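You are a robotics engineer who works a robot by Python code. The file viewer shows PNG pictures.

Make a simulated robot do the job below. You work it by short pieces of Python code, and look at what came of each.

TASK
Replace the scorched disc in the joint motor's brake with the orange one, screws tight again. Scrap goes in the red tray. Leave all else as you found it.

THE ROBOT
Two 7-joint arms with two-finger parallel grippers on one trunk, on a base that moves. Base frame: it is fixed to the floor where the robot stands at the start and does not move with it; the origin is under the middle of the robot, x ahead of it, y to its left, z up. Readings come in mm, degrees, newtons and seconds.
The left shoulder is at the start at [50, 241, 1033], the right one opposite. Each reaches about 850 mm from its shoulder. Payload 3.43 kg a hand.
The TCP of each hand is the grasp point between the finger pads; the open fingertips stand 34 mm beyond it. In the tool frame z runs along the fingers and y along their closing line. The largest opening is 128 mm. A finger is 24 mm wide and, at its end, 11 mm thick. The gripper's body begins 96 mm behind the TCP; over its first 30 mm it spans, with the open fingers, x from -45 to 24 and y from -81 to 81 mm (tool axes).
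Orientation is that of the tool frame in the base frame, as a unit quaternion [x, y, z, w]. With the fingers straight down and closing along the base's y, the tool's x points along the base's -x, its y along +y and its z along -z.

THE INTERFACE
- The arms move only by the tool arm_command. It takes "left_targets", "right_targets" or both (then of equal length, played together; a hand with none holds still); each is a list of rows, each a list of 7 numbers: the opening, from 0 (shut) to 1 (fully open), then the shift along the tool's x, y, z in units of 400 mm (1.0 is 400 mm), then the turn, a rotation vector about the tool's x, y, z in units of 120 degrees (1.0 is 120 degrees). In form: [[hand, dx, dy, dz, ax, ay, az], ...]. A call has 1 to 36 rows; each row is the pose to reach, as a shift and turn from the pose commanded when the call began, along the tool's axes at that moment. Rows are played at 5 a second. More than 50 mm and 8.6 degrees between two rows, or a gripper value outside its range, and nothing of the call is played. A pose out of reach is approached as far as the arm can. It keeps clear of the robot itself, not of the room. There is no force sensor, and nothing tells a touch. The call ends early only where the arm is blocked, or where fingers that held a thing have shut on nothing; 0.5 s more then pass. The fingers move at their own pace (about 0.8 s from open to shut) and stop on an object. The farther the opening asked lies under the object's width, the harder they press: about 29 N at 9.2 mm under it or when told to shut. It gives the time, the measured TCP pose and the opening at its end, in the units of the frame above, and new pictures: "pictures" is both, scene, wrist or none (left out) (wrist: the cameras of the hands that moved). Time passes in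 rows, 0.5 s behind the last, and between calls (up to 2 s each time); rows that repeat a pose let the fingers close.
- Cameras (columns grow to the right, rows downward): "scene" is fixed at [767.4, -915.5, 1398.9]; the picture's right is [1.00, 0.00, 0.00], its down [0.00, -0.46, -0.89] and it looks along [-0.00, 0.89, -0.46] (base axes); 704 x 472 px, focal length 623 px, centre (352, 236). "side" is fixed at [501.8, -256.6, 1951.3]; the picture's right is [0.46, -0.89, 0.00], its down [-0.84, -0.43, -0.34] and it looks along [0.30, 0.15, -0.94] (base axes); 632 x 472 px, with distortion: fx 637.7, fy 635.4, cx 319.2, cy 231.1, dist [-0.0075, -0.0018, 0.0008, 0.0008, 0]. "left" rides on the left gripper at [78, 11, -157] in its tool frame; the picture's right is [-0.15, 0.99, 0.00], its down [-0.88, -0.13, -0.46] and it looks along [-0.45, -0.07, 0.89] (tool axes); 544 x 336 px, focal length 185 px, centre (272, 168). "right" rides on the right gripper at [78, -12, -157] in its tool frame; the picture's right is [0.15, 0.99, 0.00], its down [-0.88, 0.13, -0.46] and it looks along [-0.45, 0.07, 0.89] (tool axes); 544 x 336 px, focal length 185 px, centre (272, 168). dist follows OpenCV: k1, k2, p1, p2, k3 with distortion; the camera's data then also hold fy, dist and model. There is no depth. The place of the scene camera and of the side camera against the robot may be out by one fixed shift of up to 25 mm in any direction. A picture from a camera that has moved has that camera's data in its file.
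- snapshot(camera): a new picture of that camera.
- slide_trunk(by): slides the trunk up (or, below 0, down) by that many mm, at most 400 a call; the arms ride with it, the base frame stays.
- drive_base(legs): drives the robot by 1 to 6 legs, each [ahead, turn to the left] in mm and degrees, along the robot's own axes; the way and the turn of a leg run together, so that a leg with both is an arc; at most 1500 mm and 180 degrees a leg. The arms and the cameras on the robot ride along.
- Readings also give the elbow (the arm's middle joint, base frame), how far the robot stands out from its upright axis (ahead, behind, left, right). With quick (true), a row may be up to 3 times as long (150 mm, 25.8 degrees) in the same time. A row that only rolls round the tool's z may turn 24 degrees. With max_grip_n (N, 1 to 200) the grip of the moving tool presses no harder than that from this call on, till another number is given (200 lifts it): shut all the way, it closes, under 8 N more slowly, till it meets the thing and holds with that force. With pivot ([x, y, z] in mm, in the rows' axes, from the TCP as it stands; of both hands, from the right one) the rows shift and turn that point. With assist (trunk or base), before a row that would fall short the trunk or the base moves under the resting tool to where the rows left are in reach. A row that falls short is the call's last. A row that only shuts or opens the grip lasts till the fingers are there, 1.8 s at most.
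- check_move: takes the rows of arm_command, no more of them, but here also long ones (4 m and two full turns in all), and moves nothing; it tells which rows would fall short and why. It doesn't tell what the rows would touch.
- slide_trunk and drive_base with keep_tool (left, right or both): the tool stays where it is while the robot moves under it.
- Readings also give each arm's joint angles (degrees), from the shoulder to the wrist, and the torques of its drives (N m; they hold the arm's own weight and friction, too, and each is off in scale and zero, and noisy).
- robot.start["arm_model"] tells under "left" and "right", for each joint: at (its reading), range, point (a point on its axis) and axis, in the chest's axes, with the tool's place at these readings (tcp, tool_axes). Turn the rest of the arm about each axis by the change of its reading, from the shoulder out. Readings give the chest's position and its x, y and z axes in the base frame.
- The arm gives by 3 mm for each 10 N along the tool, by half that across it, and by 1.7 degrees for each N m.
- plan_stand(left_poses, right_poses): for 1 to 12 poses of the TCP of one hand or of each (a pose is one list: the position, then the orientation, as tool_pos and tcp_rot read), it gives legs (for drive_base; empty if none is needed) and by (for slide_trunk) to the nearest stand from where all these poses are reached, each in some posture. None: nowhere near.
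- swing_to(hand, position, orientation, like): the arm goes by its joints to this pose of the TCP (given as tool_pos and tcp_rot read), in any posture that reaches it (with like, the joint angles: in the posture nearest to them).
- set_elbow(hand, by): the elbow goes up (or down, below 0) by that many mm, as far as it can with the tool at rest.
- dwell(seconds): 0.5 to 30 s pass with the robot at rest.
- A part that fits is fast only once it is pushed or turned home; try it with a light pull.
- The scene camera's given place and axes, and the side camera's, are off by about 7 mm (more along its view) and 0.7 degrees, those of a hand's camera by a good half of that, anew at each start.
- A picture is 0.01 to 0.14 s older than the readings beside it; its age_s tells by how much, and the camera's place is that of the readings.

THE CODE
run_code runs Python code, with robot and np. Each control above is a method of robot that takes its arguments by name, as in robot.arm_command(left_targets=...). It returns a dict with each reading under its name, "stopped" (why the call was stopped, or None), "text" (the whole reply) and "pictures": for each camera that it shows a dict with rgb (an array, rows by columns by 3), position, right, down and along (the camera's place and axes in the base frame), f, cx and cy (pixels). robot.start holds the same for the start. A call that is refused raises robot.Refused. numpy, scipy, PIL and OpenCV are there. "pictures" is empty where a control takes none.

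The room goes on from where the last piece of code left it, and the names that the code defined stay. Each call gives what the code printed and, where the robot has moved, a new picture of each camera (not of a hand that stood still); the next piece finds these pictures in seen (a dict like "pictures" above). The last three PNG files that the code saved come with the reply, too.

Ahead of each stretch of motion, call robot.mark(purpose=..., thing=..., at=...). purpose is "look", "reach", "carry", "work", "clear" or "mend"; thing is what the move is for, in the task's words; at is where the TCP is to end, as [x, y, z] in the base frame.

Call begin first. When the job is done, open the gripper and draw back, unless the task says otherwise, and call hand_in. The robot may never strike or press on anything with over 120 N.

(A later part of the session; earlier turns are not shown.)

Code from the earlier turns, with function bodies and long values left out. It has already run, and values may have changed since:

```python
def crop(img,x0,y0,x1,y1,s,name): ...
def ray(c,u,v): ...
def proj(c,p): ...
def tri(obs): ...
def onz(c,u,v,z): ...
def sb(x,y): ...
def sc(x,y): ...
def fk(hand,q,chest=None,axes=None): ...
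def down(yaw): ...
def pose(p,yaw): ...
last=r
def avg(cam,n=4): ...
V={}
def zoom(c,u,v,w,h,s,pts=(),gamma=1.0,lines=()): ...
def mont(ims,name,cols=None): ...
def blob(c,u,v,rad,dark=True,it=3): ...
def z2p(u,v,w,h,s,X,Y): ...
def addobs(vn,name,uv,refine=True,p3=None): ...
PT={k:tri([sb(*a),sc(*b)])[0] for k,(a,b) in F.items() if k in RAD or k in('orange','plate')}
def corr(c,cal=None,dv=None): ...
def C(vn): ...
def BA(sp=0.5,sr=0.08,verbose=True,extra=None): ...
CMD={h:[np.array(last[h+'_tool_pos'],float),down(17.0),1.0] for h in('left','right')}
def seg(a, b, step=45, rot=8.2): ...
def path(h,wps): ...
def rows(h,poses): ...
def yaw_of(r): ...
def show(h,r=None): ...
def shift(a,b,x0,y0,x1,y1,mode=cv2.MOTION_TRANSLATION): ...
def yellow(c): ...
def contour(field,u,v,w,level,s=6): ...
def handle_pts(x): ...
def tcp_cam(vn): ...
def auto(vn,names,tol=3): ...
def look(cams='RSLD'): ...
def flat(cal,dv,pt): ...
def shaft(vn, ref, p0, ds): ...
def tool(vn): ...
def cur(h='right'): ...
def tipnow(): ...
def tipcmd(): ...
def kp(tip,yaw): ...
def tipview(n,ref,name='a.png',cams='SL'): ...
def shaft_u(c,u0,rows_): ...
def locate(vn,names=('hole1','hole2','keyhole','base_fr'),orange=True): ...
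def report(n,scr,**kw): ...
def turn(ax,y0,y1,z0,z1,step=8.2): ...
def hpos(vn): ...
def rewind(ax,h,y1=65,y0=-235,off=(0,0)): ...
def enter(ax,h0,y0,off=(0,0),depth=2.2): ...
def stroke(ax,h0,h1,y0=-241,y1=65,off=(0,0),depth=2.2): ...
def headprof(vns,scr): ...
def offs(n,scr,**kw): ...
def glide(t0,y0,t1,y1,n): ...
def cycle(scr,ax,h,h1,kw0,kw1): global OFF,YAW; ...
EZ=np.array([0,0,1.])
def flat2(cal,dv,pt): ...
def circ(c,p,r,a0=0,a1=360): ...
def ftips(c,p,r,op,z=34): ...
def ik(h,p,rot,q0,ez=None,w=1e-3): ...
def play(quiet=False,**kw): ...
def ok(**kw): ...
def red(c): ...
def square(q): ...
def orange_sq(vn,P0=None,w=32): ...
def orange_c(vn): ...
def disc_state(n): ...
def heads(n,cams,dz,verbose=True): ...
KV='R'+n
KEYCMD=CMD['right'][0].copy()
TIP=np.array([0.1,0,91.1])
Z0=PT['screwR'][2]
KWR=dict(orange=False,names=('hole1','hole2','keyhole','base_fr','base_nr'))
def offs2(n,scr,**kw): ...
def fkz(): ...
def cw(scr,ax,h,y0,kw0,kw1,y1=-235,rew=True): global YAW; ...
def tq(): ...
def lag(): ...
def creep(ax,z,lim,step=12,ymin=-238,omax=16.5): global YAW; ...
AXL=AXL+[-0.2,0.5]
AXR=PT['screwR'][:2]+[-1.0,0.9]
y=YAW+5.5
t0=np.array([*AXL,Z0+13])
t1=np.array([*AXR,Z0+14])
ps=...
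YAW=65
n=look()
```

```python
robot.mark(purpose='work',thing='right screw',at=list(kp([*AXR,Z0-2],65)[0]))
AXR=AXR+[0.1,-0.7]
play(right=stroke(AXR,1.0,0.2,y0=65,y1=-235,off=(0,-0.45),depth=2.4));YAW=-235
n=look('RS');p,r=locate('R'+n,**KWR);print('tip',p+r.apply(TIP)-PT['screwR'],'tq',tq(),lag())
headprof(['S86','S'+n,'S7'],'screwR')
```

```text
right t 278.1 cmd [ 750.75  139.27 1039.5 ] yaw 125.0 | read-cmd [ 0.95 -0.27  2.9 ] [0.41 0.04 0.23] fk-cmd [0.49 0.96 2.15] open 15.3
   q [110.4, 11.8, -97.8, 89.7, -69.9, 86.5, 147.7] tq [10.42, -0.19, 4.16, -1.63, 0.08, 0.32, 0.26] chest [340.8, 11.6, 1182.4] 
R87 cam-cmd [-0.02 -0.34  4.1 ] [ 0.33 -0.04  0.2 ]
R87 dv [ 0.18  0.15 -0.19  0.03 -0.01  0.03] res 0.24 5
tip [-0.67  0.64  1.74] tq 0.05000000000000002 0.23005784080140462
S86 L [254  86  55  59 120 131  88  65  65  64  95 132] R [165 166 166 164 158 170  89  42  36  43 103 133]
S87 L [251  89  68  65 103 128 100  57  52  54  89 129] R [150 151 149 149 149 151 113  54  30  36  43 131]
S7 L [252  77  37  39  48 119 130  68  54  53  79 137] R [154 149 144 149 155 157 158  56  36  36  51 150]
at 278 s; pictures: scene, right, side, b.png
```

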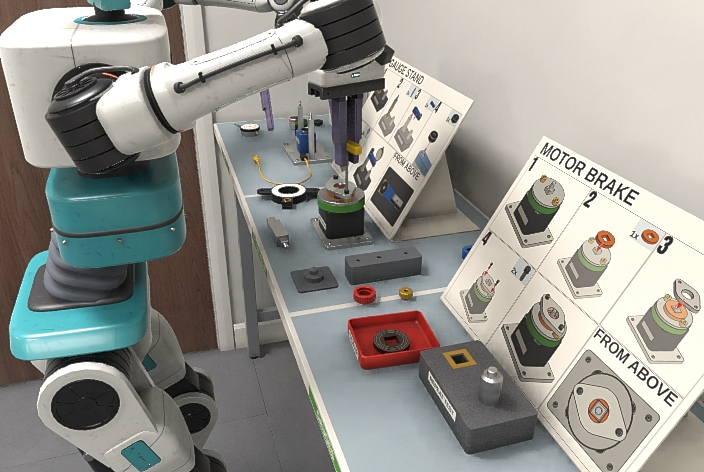

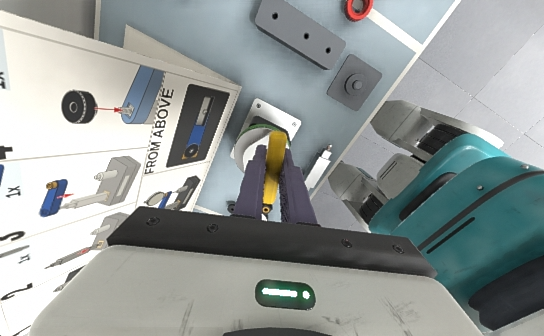

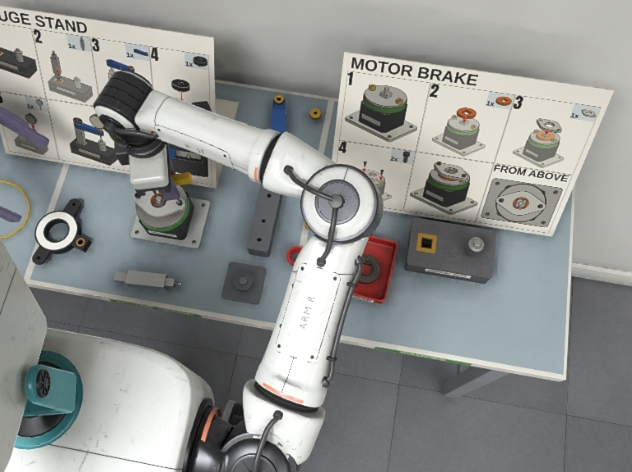

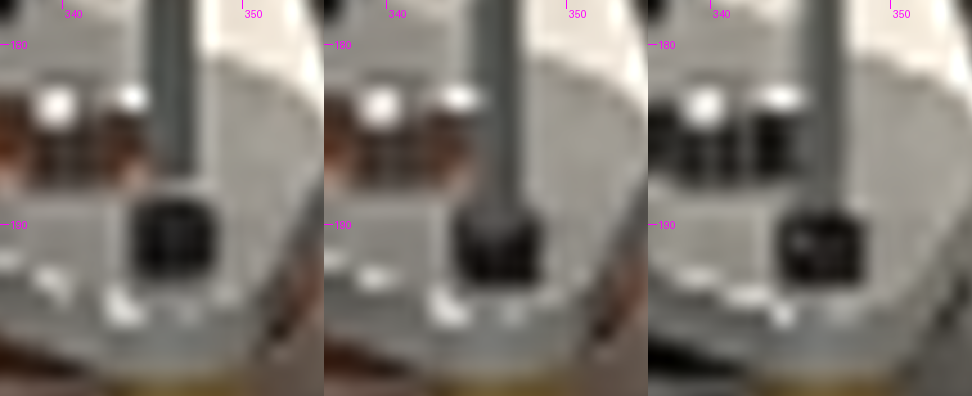

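```python
play(right=rewind(AXR,0.2,y1=YAW,y0=40),quiet=True);YAW=40
n=look('RS');d=offs2(n,'screwR',**KWR);assert np.abs(d).max()<2.5
AXR=AXR-0.6*d
play(right=enter(AXR,0.15,40,off=-0.2*d,depth=2.4)+turn(AXR,40,-40,Z0-2.3,Z0-2.5,step=10));YAW=-40
print('tq',tq(),'fkz',fkz())
creep(AXR,-2.6,0.2,step=15,ymin=-130)
n=look('RS');p,r=locate('R'+n,names=('hole1','hole2','base_nl','base_fl','ringb','base_nr'),orange=False);print('tip',p+r.apply(TIP)-PT['screwR'],'tq',tq(),lag(),YAW)
```

```text
R88 cam-cmd [ 1.33 -0.82  0.14] [ 0.08 -0.06 -0.01]
R88 dv [-0.04  0.17  0.05  0.03 -0.01 -0.01] res 0.15 5
  model [ 0.55 -0.19  5.23] u 346.31 off [ 0.47 -0.43]
right t 284.2 cmd [ 750.61  139.39 1039.2 ] yaw -40.0 | read-cmd [ 1.99 -0.89  3.3 ] [ 0.22 -0.08  0.23] fk-cmd [ 2.77 -1.05  2.31] open 15.3
   q [98.7, 11.9, -83.3, 89.6, -81.5, 98.3, -44.4] tq [10.45, -0.23, 4.64, -0.27, 0.15, -0.44, 0.25] chest [342.2, 10.5, 1181.4] 
tq 0.04000000000000001 fkz 2.314283479613323
-55 tq 0.03 lag 0.08 open 15.3 fkz 3.8
-70 tq 0.01 lag -0.05 open 15.3 fkz 1.2
-85 tq 0.14 lag 0.19 open 15.3 fkz 0.9
-100 tq 0.27 lag 0.34 open 15.3 fkz 0.6
R89 cam-cmd [ 0.96 -2.32  1.04] [0.13 0.25 0.43]
bad R89 hole2 [300.88 188.48] [297.41 190.02]
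bad R89 base_nr [256.86 137.47] [256.8  140.32]
R89 dv [ 0.04  0.63  0.27 -0.06 -0.09 -0.  ] res 0.63 4
tip [-0.2  -1.3  -1.21] tq 0.27 0.3448462651849027 -100
at 286 s; pictures: scene, right, side
```

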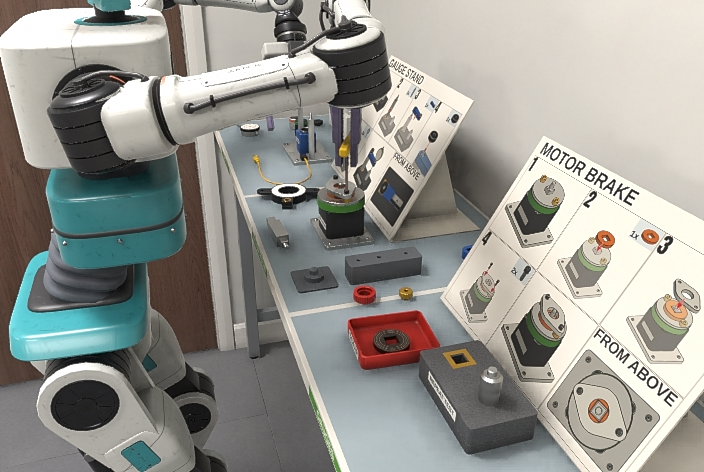

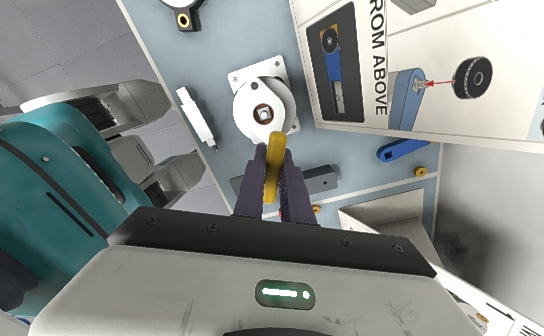

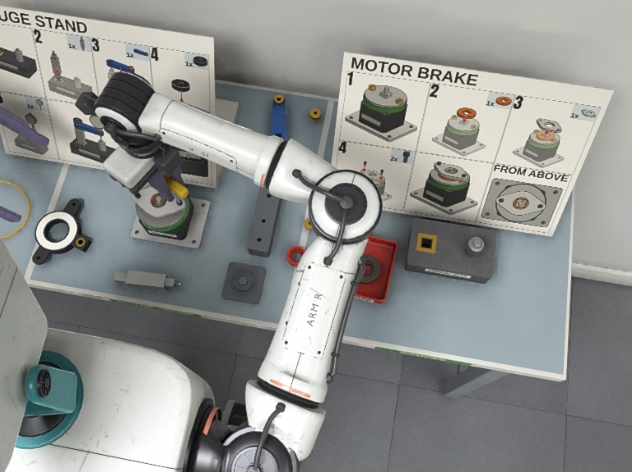

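```python
AXR=AXR+[-0.1,0.7]
play(right=turn(AXR,-100,-154,Z0-2.8,Z0-3.0,step=8));YAW=-154
print('tq',tq(),lag(),last['right_opening'])
creep(AXR,-3.0,0.79,step=6,ymin=-170,omax=15.9)
```

```text
right t 288.3 cmd [ 750.34  140.11 1038.7 ] yaw -154.0 | read-cmd [ 1.46 -0.51  1.1 ] [0.09 0.14 1.66] fk-cmd [ 1.7  -0.51  1.68] open 15.3
   q [104.1, 11.9, -90.2, 89.4, -76.1, 92.8, 67.2] tq [11.42, -0.38, 5.76, -1.46, 0.17, -0.74, 1.08] chest [342.0, 10.5, 1181.9] 
tq 0.8700000000000001 1.6555889604082514 15.3
at 288 s; pictures: scene, right, side
```

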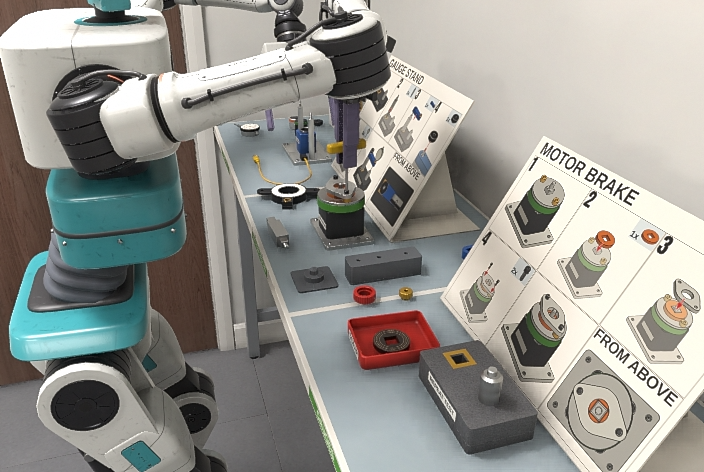

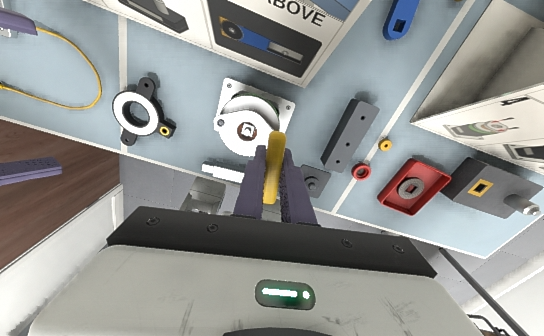

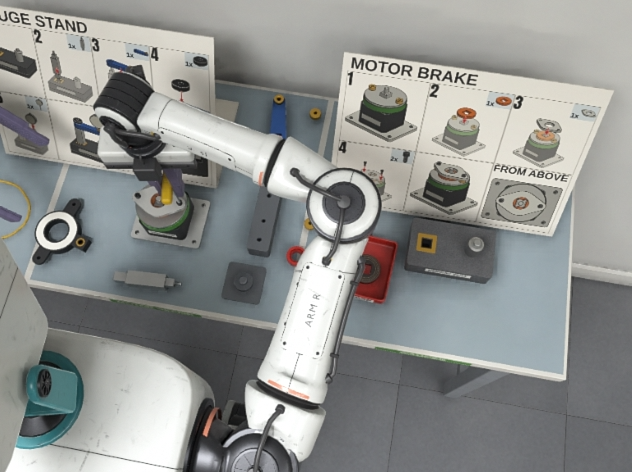

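```python
robot.mark(purpose='carry',thing='hex key',at=list(KEYCMD))
y=YAW+3
kh=PT['keyhole']+[-1.7,0.9,0]
t0=np.array([*AXR,Z0+16]);t1=np.array([*(kh[:2]*0.7+AXR*0.3),Z0+5]);t2=kh+[0,0,24]
pr=[kp([*AXR,Z0-2.2],y),kp([*AXR,Z0+4],y),kp(t0,y)]+glide(t0,y,t1,-104,6)+glide(t1,-104,t2,-72.9,4)+[kp(kh+[0,0,10],-72.9),kp(kh+[0,0,3.5],-72.9)]
ok(right=pr);play(right=pr);YAW=-72.9
KWK=dict(names=('hole1','hole2','brass2','base_fr'),orange=False)
n=look();p,r=locate('R'+n,**KWK);e=p+r.apply(TIP)-PT['keyhole'];print('tip-hole',e,'vs grasp',p-tool(KV)[0],hpos('R'+n))
c=C('S'+n);mont([zoom(c,*proj(c,PT['keyhole']+[0,0,10]),40,40,12,pts=[proj(c,p+r.apply(TIP-[0,0,d])) for d in(15,30)]),zoom(V['S38'],*proj(c,PT['keyhole']+[0,0,10]),40,40,12)],'a.png')
mont([zoom(V['S0'],340,188,50,40,14,gamma=.7),zoom(V['S'+n],340,188,50,40,14,gamma=.7),zoom(V['D0'],158,200,60,44,12),zoom(V['D'+n],158,200,60,44,12)],'c.png',2)
```

```text
every row is in reach
right t 291.7 cmd [854.3   27.31 977.32] yaw -72.9 | read-cmd [ 2.4  -0.71 -0.22] [ 0.02 -0.16 -0.11] fk-cmd [ 1.91 -0.46 -0.41] open 15.0
   q [93.4, 30.8, -89.2, 90.0, -87.1, 92.5, -30.7] tq [12.8, -0.53, 7.04, -0.45, 0.0, -0.21, 0.17] chest [342.1, 10.8, 1181.9] 
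R90 cam-cmd [ 2.47 -1.1   0.56] [ 0.1  -0.01 -0.04]
L90 cam-cmd [-3.79 -1.25  0.51] [-0.23 -0.26 -0.05]
R90 dv [-0.35 -0.44 -0.36 -0.04  0.07 -0.12] res 0.165 4
tip-hole [-0.   -0.73  3.72] vs grasp [-0.35 -0.75 35.9 ] [276.77 129.   268.17 201.33]
at 292 s; pictures: scene, right, side, a.png, c.png
```

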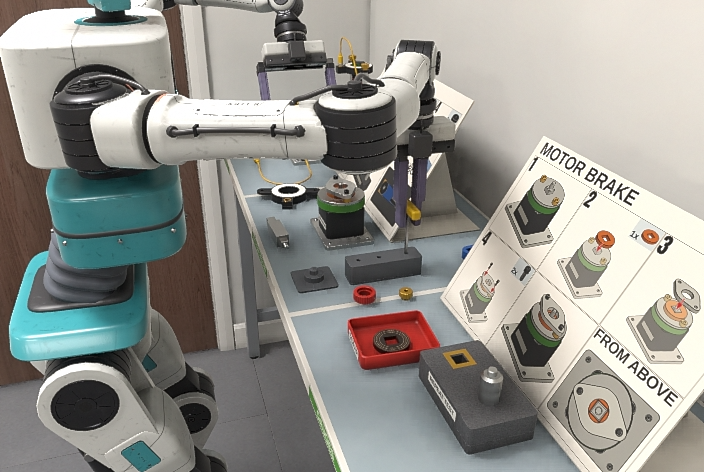

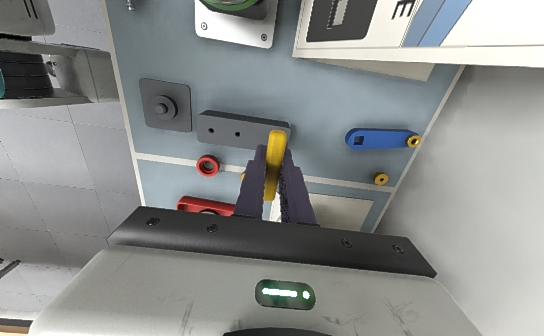

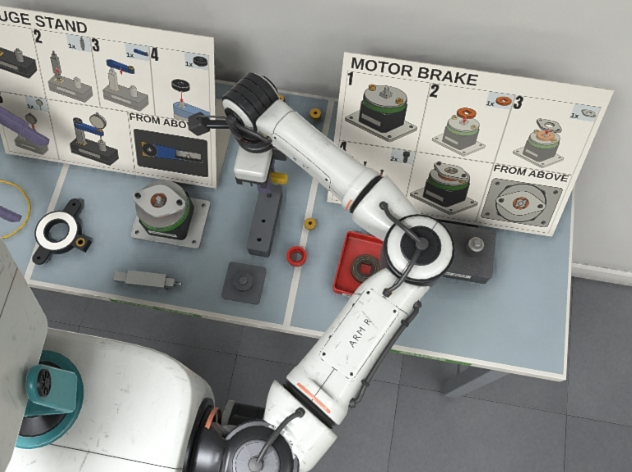

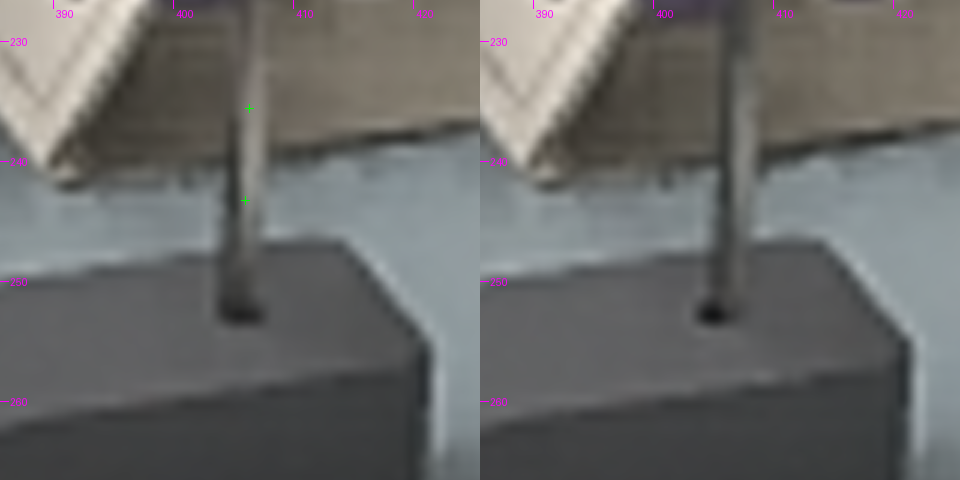

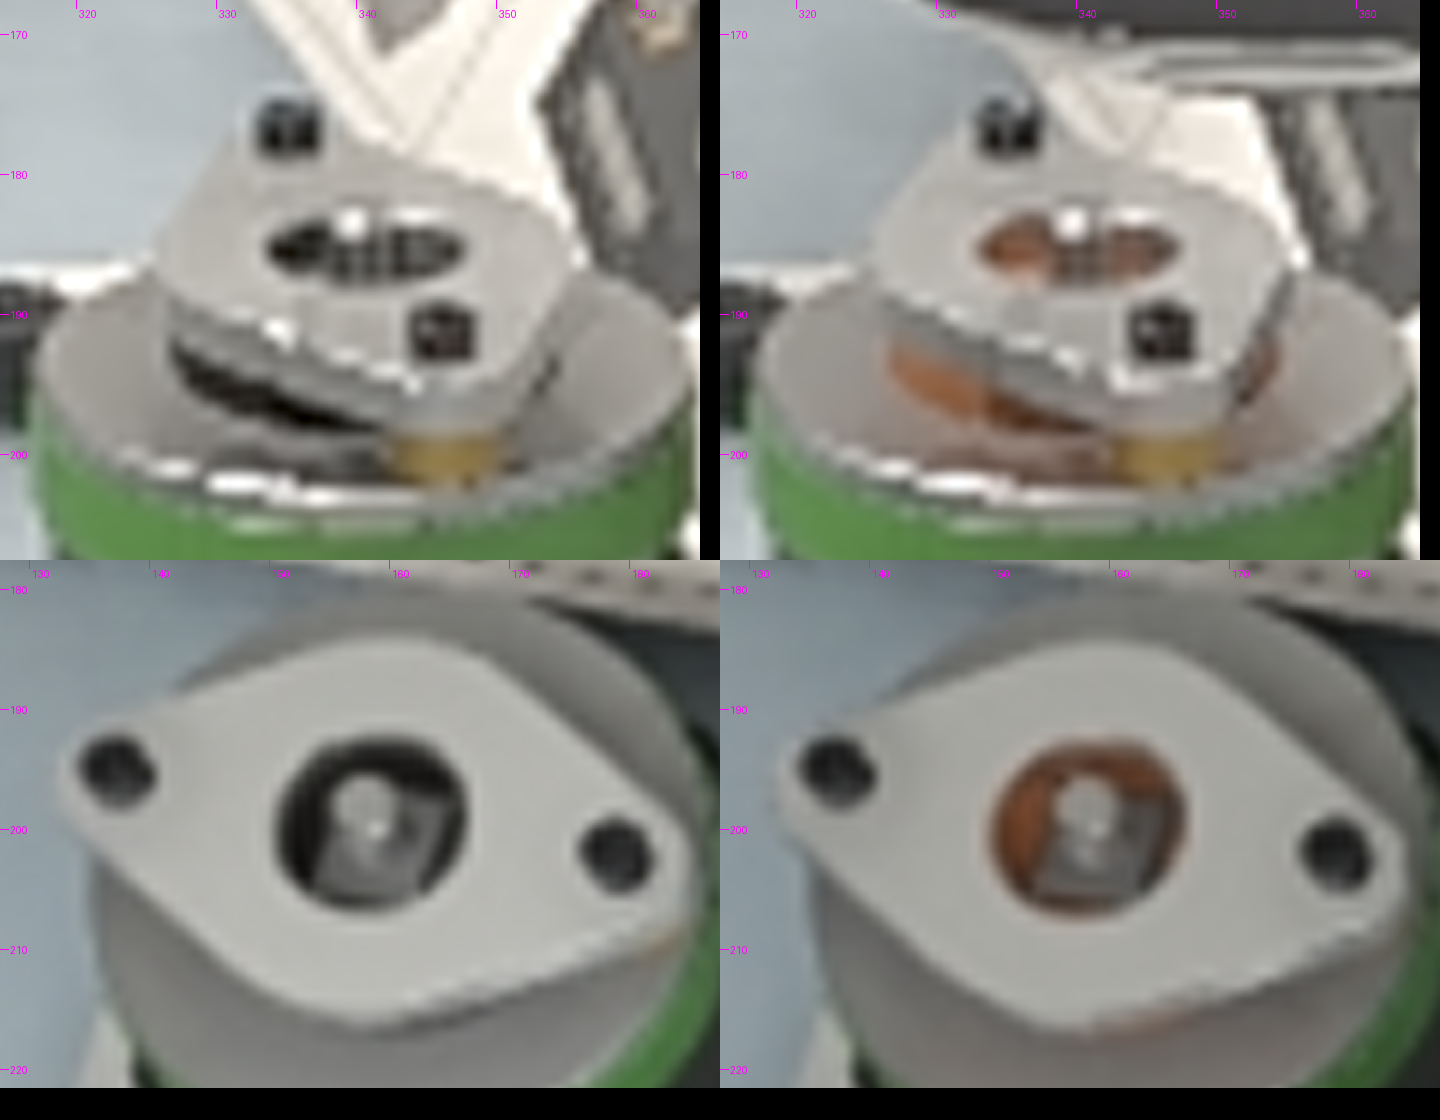

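```python
kh=tipcmd()+[0.1,0.2,0];zh=PT['keyhole'][2]
play(right=[kp([*kh[:2],zh+1],YAW),kp([*kh[:2],zh-5],YAW)])
n=look('R');p,r=locate('R'+n,**KWK);t=p+r.apply(TIP);print('tip-hole',t-PT['keyhole'],'tip-cmd',t-tipcmd(),hpos('R'+n))
assert (t-tipcmd())[2]<1.5
dz=p[2]-tool(KV)[0][2];print(dz)
play(right=path('right',[(CMD['right'][0]-[0,0,dz],None,None,14)]))
n=look('RS');p,r=locate('R'+n,**KWK);print('vs grasp',p-tool(KV)[0],hpos('R'+n))
```

```text
right t 292.4 cmd [854.4   27.51 968.82] yaw -72.9 | read-cmd [ 1.5  -0.11 -0.42] [-0.04 -0.25 -0.11] fk-cmd [ 1.36  0.47 -1.41] open 15.0
   q [93.3, 30.9, -90.9, 90.4, -87.5, 90.7, -30.4] tq [12.43, -1.11, 6.76, 0.09, 0.6, -0.06, 0.17] chest [341.4, 12.0, 1182.8] 
R91 cam-cmd [ 1.96 -1.25  0.43] [ 0.01 -0.26 -0.21]
R91 dv [-0.06 -0.02 -0.52 -0.    0.01 -0.01] res 0.09 4
tip-hole [ 0.63 -0.19 -5.1 ] tip-cmd [ 2.23 -1.29 -0.1 ] [276.88 129.17 268.14 201.33]
27.084174417333998
right t 293.2 cmd [854.4   27.51 941.74] yaw -72.9 | read-cmd [ 2.2  -1.51  2.76] [-0.04 -0.25 -0.27] fk-cmd [1.05 0.73 2.56] open 15.0
   q [91.0, 30.9, -91.9, 90.5, -89.5, 88.5, -30.3] tq [9.75, -2.21, 5.15, 0.54, 0.68, -0.35, 0.2] chest [340.9, 11.9, 1182.9] 
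R92 cam-cmd [ 1.48 -1.2   2.19] [ 0.14 -0.5  -0.23]
R92 dv [ 0.05 -0.16  1.23 -0.02  0.06 -0.  ] res 0.18 4
vs grasp [-0.68 -0.23  3.5 ] [276.64 129.   268.25 201.5 ]
at 293 s; pictures: scene, right, side
```

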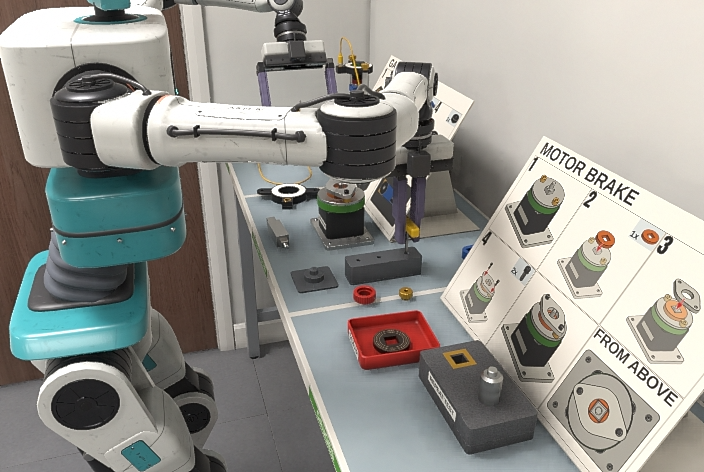

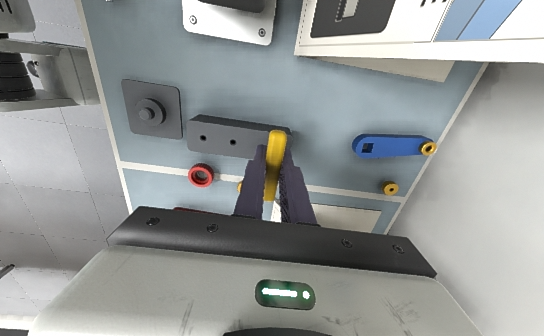

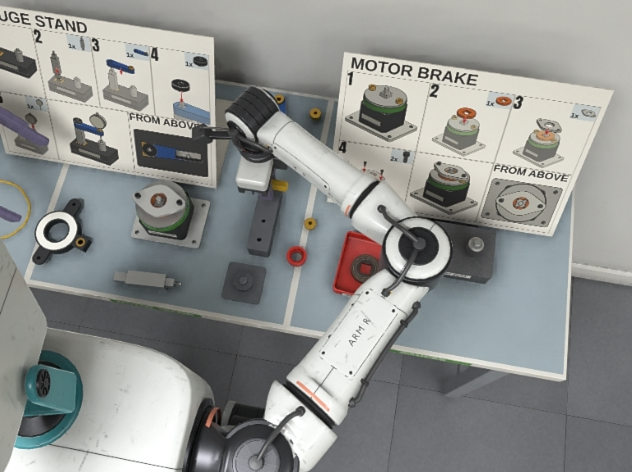

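```python
K=CMD['right'][0];END=K+[-110,-90,175]
robot.mark(purpose='clear',thing='hex key',at=list(END))
pr=path('right',[(K+2*EZ,None,0.3),(K+25*EZ,None,0.45),(K+65*EZ,None,0.6),(END,None,1.0,45)])
ok(right=pr);play(right=pr)
n=look()
mont([zoom(V['S0'],370,280,300,240,3),zoom(V['S'+n],370,280,300,240,3)],'a.png')
mont([zoom(V['D0'],260,215,460,240,3),zoom(V['D'+n],260,215,460,240,3)],'b.png',1)
print('key',shift(V['S0'],V['S'+n],392,208,424,245),'tray',shift(V['S0'],V['S'+n],345,308,372,372),'motor',shift(V['S0'],V['S'+n],310,205,375,252),'block',shift(V['S0'],V['S'+n],342,250,425,288))
```

```text
every row is in reach
right t 295.0 cmd [ 744.4   -62.49 1116.74] yaw -72.9 | read-cmd [-0.3  -1.51 -2.54] [-0.02 -0.41  0.05] fk-cmd [ 0.11 -2.52 -1.4 ] open 128.1
   q [112.4, 47.9, -83.0, 115.6, -65.9, 104.1, -18.5] tq [8.57, -2.8, 5.38, -2.71, 0.11, -0.08, 0.22] chest [341.2, 9.6, 1183.0] 
R93 cam-cmd [-0.51 -1.5  -1.27] [ 0.05 -0.21  0.01]
L93 cam-cmd [-3.78 -0.91  0.41] [-0.27 -0.24 -0.03]
key (array([ 0.09, -0.09], dtype=float32), 0.9919205836890314) tray (array([-0.74,  0.04], dtype=float32), 0.9867482410877086) motor (array([-0.02, -0.01], dtype=float32), 0.9990891521817606) block (array([0.01, 0.02], dtype=float32), 0.9958093223504709)
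at 295 s; pictures: scene, right, side, a.png, b.png
```

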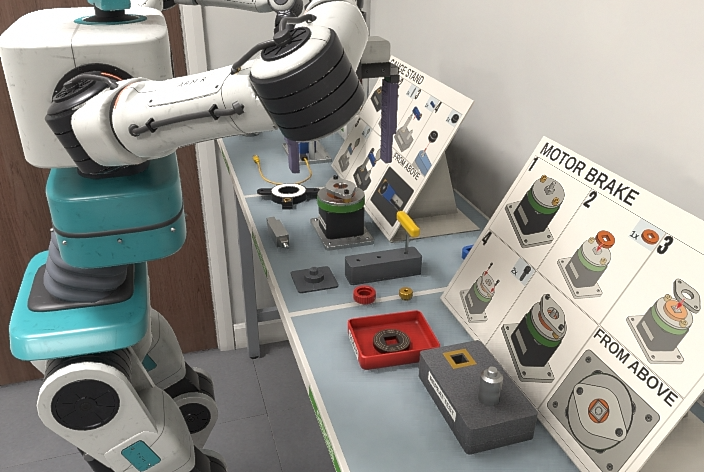

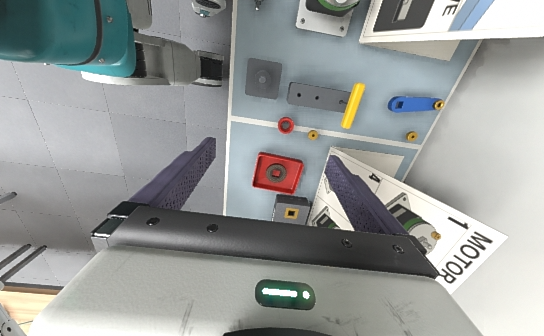

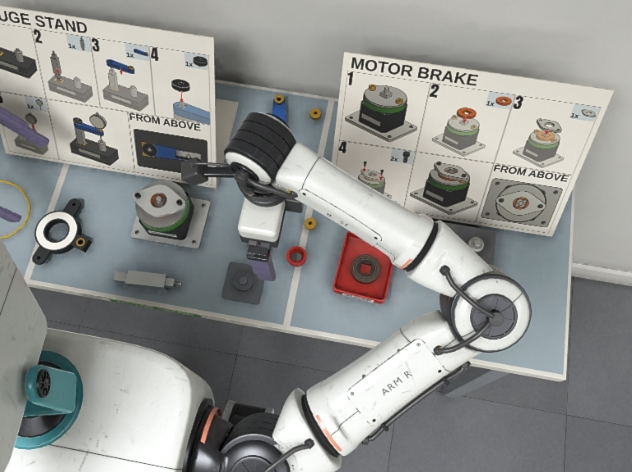

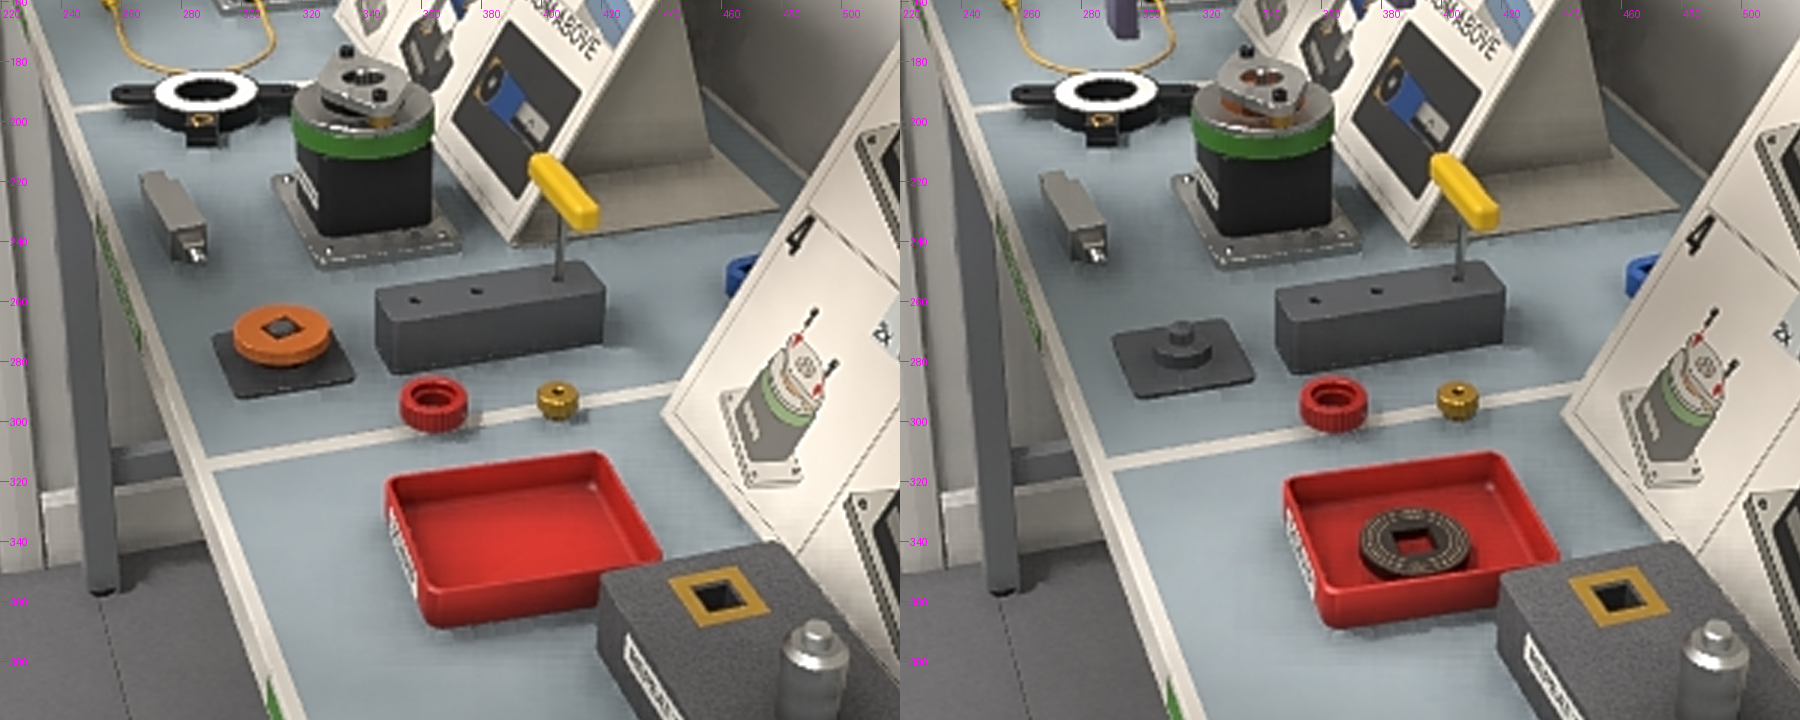

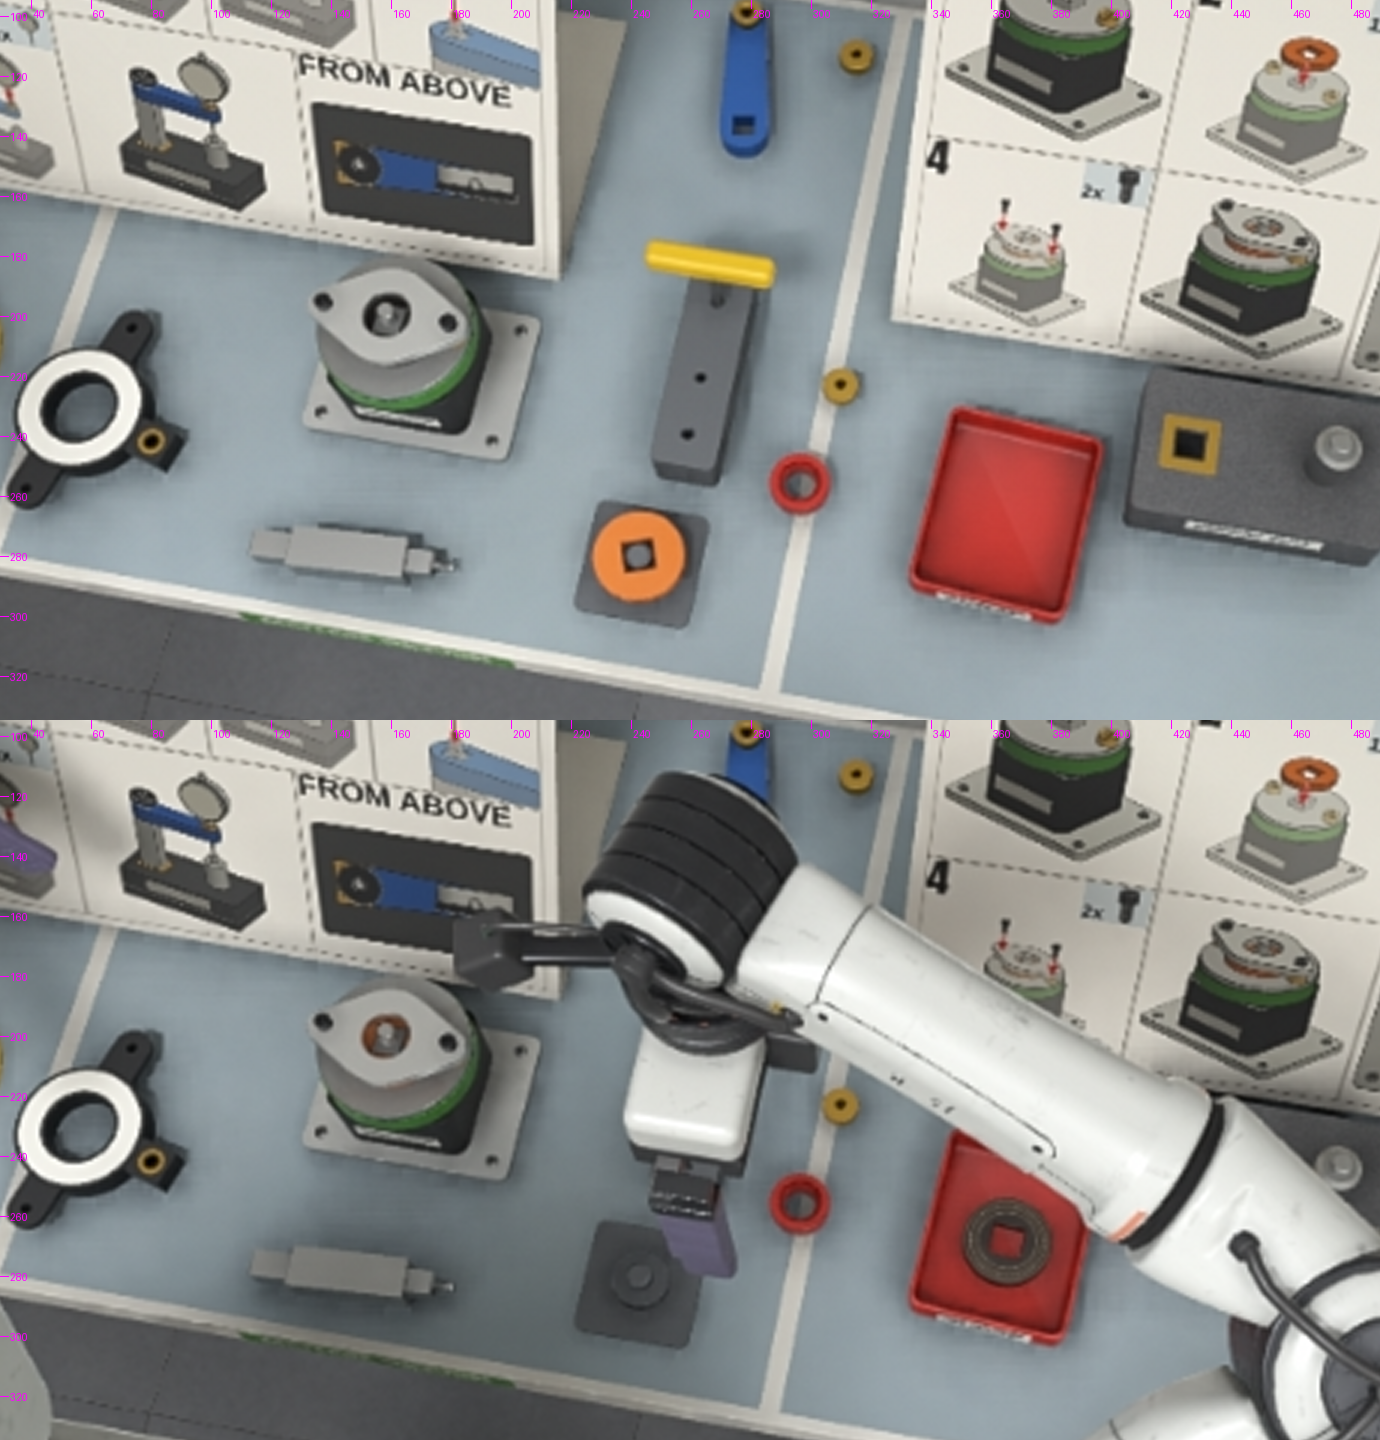

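Request:
hand_in()

```text
Handed in.
```

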